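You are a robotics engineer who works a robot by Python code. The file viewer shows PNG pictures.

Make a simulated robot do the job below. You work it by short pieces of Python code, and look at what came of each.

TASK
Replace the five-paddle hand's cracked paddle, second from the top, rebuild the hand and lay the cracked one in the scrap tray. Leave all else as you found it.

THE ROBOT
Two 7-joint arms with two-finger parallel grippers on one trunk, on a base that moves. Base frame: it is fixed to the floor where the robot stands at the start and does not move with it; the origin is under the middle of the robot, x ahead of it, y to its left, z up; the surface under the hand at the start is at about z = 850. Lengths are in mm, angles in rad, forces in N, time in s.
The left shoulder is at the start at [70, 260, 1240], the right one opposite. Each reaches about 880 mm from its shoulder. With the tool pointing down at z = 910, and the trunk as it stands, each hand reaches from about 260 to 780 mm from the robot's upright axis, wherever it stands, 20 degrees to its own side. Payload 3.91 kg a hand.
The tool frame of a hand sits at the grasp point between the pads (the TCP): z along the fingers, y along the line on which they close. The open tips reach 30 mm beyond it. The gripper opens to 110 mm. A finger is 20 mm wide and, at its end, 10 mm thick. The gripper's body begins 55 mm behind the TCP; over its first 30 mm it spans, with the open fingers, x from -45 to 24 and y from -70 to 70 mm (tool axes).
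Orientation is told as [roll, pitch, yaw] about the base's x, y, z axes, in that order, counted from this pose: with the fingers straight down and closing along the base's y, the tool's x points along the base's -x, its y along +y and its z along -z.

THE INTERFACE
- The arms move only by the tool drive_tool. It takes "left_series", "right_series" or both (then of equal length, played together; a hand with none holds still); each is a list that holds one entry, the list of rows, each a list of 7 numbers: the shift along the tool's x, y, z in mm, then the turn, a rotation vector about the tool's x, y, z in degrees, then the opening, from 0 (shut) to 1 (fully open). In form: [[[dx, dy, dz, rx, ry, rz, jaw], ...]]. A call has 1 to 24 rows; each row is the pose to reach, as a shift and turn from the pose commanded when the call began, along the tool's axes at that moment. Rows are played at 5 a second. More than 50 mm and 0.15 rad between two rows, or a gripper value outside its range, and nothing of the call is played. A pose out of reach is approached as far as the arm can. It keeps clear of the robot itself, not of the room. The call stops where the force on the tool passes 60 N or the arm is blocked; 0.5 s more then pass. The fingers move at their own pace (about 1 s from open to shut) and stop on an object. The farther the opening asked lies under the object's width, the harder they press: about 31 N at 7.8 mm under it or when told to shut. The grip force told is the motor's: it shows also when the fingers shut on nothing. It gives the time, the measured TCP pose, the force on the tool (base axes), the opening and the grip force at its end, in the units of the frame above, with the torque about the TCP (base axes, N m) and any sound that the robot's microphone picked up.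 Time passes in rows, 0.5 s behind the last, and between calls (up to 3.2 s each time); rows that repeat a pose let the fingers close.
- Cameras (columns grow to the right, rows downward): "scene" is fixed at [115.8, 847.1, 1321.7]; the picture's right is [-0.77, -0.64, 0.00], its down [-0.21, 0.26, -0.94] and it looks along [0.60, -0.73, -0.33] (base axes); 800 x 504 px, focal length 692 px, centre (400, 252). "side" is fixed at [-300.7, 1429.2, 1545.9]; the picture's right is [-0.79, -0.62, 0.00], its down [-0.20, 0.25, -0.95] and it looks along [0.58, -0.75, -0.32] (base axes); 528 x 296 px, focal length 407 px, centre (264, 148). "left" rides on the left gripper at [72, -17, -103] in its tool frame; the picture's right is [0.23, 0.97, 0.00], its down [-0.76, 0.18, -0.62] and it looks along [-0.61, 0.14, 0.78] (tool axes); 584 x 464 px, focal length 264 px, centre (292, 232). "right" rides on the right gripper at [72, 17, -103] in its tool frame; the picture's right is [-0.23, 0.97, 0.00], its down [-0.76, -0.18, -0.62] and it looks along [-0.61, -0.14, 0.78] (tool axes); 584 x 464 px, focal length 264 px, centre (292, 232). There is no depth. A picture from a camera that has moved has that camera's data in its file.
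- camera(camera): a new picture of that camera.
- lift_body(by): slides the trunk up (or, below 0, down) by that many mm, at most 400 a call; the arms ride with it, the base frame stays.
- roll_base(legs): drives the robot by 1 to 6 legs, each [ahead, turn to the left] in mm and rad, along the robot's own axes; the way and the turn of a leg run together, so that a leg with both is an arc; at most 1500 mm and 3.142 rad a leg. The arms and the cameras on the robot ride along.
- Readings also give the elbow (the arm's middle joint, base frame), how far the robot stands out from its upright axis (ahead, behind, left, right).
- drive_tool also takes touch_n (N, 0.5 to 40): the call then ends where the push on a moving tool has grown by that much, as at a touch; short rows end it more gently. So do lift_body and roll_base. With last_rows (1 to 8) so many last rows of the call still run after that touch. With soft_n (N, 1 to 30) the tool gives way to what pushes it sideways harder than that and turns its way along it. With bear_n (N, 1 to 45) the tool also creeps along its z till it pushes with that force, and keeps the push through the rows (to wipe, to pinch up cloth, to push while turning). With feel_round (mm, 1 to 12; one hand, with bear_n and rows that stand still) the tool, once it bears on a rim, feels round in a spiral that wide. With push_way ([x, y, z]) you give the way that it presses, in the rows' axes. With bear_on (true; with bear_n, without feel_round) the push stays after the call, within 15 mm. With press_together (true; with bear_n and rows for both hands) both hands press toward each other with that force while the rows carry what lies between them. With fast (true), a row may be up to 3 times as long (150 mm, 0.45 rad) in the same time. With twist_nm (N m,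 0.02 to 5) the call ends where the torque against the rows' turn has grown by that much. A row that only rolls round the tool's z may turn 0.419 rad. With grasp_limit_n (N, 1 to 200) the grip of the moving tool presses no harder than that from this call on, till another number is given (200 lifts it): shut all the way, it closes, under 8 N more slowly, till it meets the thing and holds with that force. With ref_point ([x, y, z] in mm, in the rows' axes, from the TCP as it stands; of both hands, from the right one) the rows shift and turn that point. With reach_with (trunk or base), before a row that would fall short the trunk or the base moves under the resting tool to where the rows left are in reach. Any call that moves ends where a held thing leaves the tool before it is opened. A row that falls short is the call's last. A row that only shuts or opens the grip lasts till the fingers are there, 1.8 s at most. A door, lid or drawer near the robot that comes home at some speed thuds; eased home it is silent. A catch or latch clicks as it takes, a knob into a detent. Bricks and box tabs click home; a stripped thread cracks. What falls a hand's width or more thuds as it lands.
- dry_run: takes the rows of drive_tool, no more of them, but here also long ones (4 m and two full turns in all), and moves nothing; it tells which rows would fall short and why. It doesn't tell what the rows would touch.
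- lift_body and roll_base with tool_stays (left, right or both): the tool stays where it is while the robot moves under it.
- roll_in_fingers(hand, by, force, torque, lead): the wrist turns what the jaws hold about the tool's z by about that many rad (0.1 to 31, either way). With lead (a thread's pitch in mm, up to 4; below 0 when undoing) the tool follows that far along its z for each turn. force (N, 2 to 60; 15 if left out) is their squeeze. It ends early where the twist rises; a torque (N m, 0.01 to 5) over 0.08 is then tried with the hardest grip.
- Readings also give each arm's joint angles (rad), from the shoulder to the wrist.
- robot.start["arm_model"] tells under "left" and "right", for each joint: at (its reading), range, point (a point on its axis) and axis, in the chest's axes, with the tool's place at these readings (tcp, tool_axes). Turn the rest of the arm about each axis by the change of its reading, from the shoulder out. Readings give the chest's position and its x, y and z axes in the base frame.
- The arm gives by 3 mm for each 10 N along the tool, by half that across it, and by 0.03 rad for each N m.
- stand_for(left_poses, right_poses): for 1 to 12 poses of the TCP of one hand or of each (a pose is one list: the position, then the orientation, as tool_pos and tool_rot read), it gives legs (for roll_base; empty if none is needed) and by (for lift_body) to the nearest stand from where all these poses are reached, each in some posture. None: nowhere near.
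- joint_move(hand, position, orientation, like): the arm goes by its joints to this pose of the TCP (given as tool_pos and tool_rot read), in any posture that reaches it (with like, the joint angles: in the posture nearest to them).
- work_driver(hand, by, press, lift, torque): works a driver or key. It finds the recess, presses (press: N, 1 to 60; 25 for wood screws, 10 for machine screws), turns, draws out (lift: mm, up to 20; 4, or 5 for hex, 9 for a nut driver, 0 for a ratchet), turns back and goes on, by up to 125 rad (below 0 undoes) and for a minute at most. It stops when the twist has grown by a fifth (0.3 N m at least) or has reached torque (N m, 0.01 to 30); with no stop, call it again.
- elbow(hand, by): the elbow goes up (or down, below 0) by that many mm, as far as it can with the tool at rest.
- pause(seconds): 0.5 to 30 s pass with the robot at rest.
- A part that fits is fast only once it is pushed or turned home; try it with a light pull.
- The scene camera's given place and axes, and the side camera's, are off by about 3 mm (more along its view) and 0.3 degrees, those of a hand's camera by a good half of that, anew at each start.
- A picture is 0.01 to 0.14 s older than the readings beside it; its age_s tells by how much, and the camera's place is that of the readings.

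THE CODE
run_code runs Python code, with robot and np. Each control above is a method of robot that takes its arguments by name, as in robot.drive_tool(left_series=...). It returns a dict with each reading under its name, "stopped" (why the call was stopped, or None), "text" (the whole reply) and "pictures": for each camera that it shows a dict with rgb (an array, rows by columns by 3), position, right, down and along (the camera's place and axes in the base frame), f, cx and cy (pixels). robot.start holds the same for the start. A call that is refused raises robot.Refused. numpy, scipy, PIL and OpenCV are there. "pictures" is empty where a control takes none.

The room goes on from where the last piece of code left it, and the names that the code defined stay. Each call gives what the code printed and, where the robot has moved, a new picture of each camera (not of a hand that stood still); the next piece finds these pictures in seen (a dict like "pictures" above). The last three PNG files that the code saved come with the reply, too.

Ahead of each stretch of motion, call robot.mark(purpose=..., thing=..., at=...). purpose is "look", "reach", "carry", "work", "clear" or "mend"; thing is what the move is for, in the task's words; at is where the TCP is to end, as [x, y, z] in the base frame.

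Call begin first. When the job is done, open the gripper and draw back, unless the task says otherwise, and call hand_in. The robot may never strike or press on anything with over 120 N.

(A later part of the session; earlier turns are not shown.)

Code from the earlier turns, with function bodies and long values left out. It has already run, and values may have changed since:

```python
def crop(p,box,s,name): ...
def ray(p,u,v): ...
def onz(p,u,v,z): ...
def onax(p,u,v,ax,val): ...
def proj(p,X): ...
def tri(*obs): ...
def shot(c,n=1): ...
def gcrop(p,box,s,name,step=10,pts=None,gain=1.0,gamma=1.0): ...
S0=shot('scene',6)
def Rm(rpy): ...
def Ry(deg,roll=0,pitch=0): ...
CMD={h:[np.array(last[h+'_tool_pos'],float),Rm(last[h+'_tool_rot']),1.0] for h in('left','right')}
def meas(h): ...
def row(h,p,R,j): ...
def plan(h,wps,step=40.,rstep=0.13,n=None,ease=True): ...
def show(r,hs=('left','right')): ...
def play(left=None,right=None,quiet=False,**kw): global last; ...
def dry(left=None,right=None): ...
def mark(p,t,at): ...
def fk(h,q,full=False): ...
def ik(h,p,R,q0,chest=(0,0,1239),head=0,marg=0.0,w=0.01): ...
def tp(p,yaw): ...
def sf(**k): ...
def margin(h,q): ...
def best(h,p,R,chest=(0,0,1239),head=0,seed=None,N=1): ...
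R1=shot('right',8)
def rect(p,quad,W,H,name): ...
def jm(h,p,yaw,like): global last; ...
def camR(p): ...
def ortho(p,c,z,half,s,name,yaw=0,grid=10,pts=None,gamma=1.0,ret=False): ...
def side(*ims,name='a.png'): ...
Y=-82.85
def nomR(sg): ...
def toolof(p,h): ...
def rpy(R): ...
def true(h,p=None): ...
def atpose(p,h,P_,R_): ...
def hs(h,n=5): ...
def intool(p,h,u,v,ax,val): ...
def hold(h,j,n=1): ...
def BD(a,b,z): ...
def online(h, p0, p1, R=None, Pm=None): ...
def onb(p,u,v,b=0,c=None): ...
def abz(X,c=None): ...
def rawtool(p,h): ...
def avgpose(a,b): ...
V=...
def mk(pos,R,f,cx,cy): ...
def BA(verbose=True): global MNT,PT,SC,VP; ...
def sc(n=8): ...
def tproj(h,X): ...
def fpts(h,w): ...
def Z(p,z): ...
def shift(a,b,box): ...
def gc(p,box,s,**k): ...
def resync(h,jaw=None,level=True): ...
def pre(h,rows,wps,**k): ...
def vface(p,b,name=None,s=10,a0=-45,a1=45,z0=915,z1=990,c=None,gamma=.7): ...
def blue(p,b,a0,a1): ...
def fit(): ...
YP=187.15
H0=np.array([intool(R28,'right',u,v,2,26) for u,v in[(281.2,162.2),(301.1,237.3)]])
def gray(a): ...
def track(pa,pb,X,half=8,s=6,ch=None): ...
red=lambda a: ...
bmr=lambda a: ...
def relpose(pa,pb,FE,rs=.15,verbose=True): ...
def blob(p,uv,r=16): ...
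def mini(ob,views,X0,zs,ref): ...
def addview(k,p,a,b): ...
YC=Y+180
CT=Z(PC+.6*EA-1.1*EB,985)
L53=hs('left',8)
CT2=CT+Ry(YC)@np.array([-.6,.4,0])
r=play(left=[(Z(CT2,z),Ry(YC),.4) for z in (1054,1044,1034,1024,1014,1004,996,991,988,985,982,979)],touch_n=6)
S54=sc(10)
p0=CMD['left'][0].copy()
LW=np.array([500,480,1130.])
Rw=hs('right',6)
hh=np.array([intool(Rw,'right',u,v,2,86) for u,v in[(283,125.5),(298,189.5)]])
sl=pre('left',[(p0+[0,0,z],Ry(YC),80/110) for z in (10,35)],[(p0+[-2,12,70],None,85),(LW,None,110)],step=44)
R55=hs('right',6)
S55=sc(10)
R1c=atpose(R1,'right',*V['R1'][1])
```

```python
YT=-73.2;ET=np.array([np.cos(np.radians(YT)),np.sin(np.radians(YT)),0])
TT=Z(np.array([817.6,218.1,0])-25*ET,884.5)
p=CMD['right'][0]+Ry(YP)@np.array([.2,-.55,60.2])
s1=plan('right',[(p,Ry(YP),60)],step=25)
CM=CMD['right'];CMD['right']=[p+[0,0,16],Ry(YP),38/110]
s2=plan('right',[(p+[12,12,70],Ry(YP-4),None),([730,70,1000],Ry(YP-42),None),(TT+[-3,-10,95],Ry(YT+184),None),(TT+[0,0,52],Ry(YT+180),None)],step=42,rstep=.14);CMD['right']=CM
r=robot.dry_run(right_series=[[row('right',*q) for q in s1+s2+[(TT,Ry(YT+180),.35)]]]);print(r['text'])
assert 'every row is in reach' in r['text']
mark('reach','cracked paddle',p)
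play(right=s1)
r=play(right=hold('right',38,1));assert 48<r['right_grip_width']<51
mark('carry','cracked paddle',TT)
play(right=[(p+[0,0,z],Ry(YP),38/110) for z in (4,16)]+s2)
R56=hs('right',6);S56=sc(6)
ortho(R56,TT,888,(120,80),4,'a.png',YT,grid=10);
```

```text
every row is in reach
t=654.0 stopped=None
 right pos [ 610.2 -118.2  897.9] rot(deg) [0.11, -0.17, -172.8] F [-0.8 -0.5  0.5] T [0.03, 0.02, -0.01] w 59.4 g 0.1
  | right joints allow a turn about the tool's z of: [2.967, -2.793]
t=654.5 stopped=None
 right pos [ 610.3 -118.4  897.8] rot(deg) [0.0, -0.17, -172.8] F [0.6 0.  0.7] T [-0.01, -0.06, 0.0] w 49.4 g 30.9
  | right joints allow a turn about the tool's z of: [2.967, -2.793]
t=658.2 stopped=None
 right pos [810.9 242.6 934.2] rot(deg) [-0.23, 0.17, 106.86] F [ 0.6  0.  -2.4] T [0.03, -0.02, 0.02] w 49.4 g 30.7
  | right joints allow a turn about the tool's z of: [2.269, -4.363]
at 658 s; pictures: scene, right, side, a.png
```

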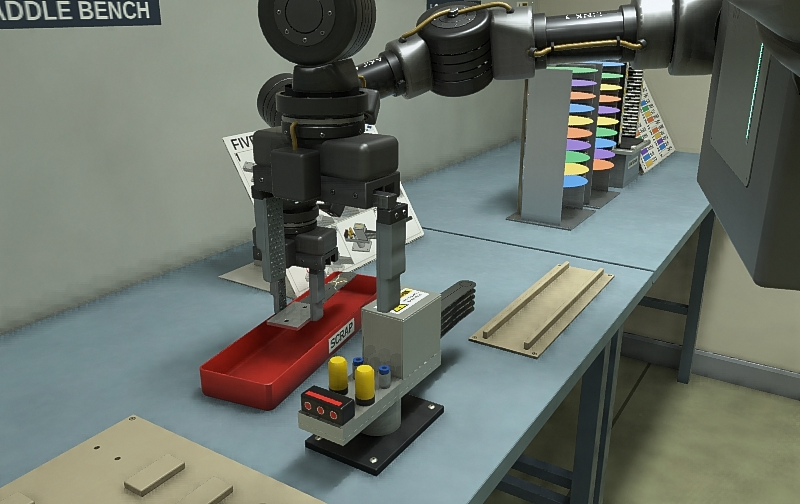

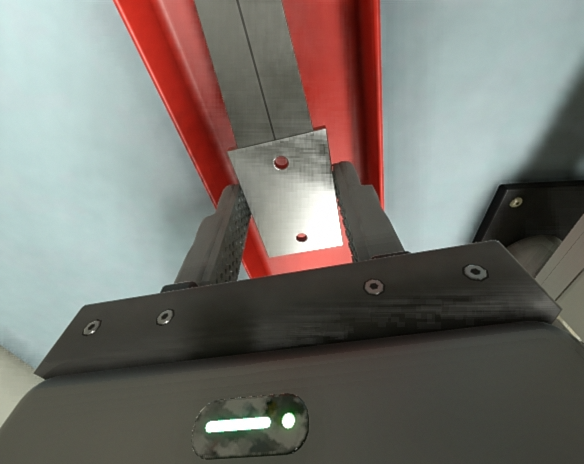

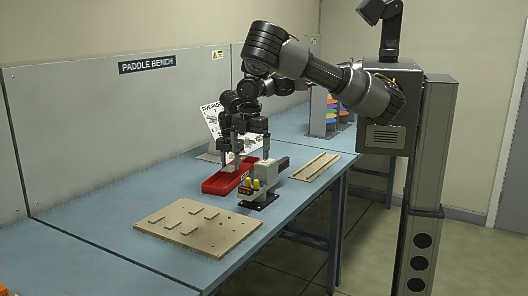

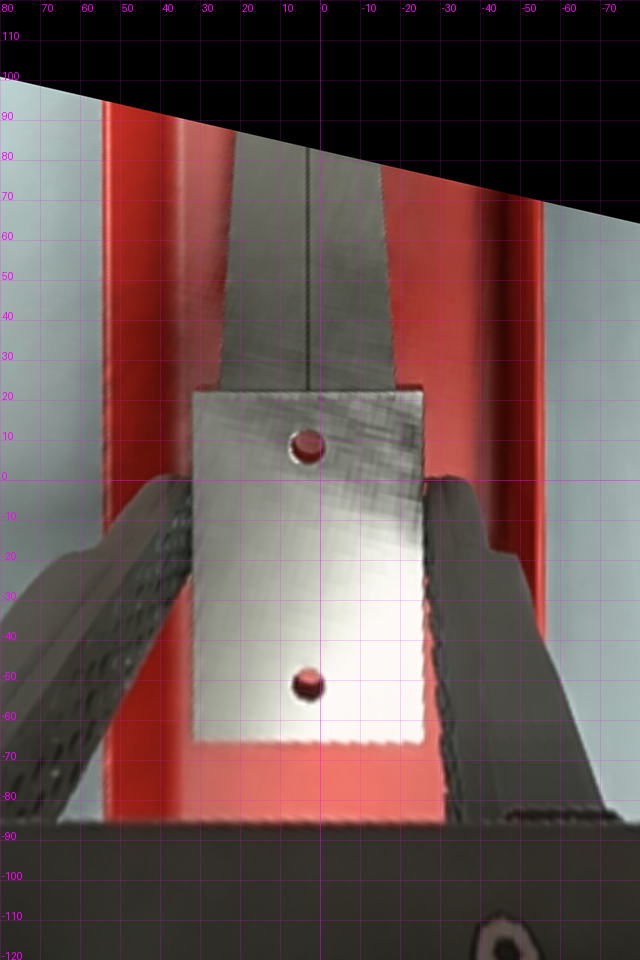

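```python
RT=Ry(YT+180)
play(right=[(Z(TT,z),RT,38/110) for z in (928,914,902,897)],quiet=True)
r=play(right=[(Z(TT,z),RT,38/110) for z in (893,889,886,883,880,877)],touch_n=3)
if r['stopped']: online('right',Z(TT,930),Z(TT,900),RT)
```

```text
t=660.8 stopped=stopped in row 5 (right hand): the force on the tool changed by as much as was asked; the commanded pose now lies on the row's line, as far along as the tool got
 right pos [810.1 242.  884.9] rot(deg) [0.4, 0.29, 106.8] F [ 0.7  0.7 -2. ] T [0.06, 0.05, 0.01] w 49.4 g 31.1
  | right joints allow a turn about the tool's z of: [2.793, -4.363]
  | stopped in row 5 (right hand): the force on the tool changed by as much as was asked; the commanded pose now lies on the row's line, as far along as the tool got
cmd now [810.37 242.03 884.9 ]
at 661 s; pictures: scene, right, side
```

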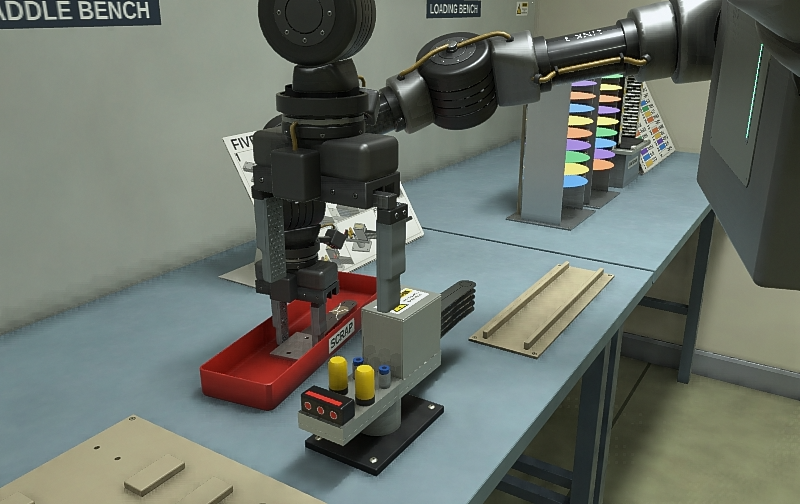

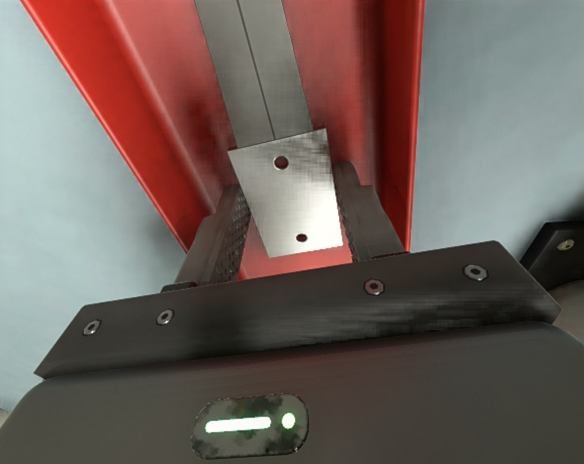

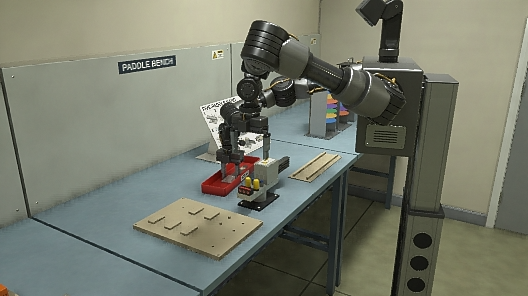

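```python
p0=CMD['right'][0].copy();RE=np.array([700,60,1140.])
mark('clear','cracked paddle',RE)
play(right=hold('right',57,1),quiet=True)
play(right=pre('right',[(p0+[0,0,z],RT,57/110) for z in (10,35,65)],[(p0+[-12,-20,130],None,80),(RE,None,110)],step=44))
S57=sc(10);R57=hs('right',6);D57=shot('side',6)
side(gc(S0,(190,250,500,490),2.4),gc(S57,(190,250,500,490),2.4))
gcrop(R57,(120,60,420,290),4,'b.png')
side(gc(S0,(425,270,490,345),10,gamma=.7),gc(S57,(425,270,490,345),10,gamma=.7),name='c.png')
```

```text
t=664.3 stopped=None
 right pos [ 701.5   58.7 1140.1] rot(deg) [0.23, 0.29, 106.8] F [-0.1  0.2 -0.4] T [0.0, 0.01, -0.02] w 108.1 g 0.0
  | right joints allow a turn about the tool's z of: [1.396, -4.538]
at 664 s; pictures: scene, right, side, a.png, b.png, c.png
```

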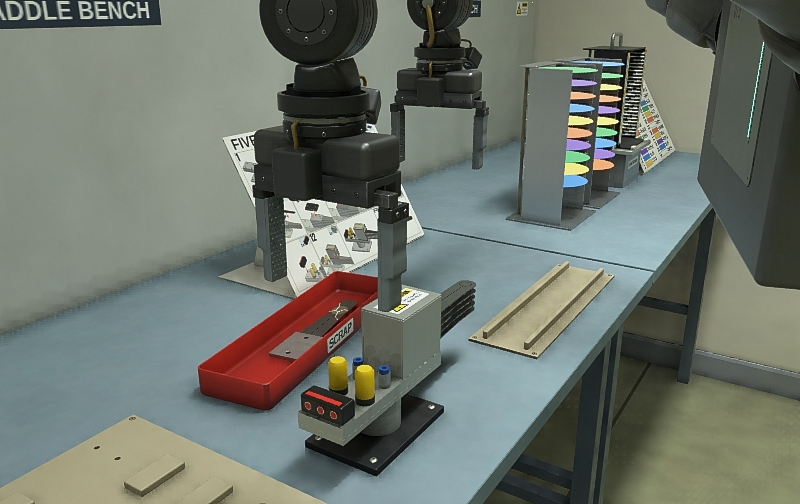

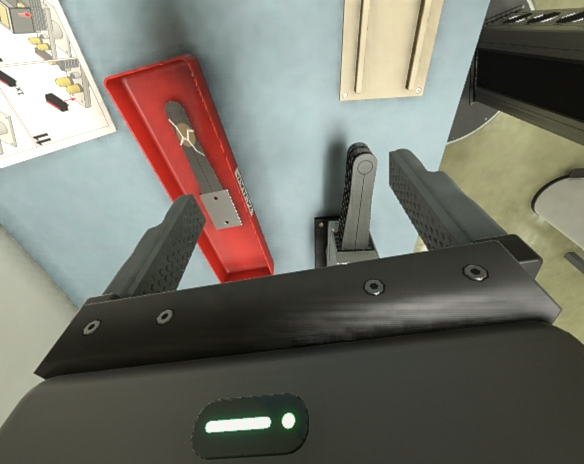

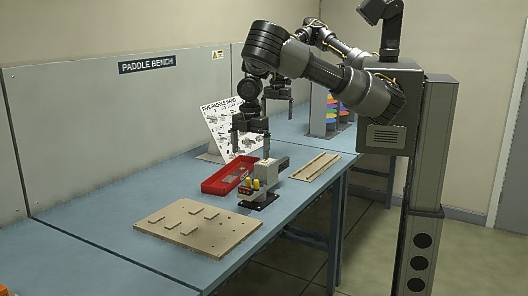

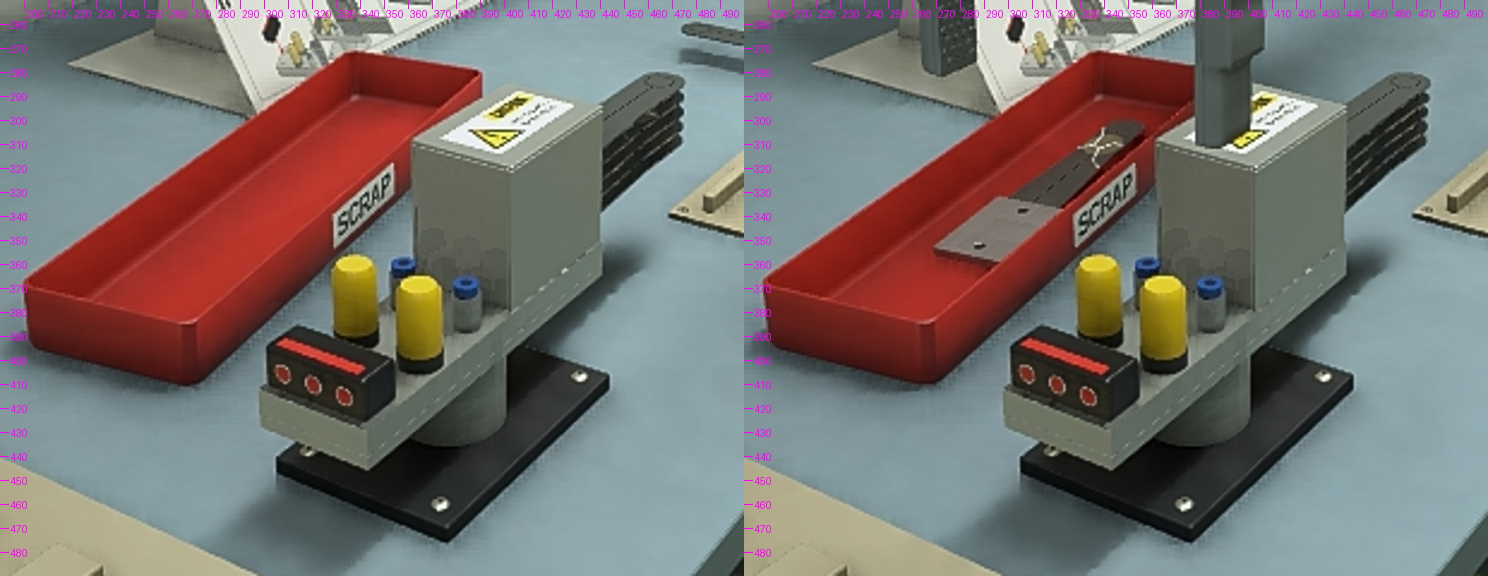

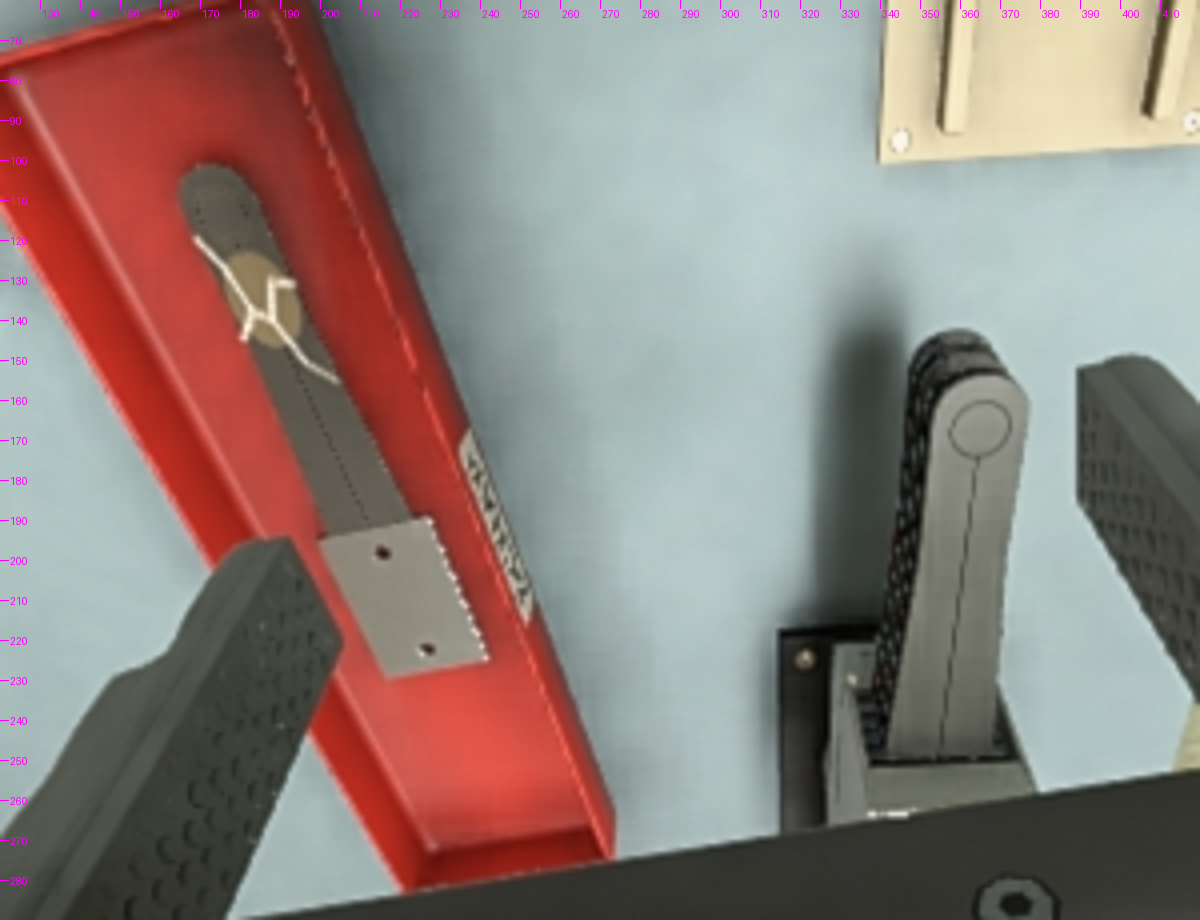

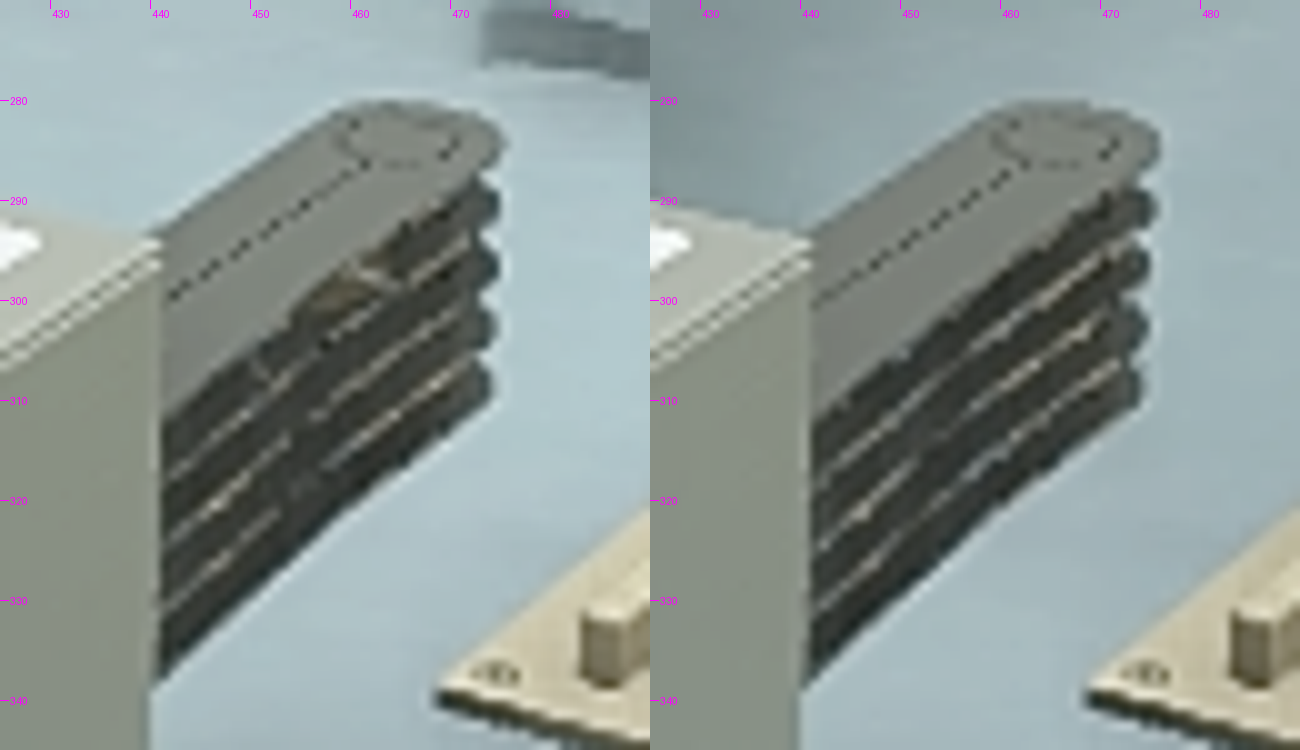

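Request:
hand_in()

```text
Handed in.
```

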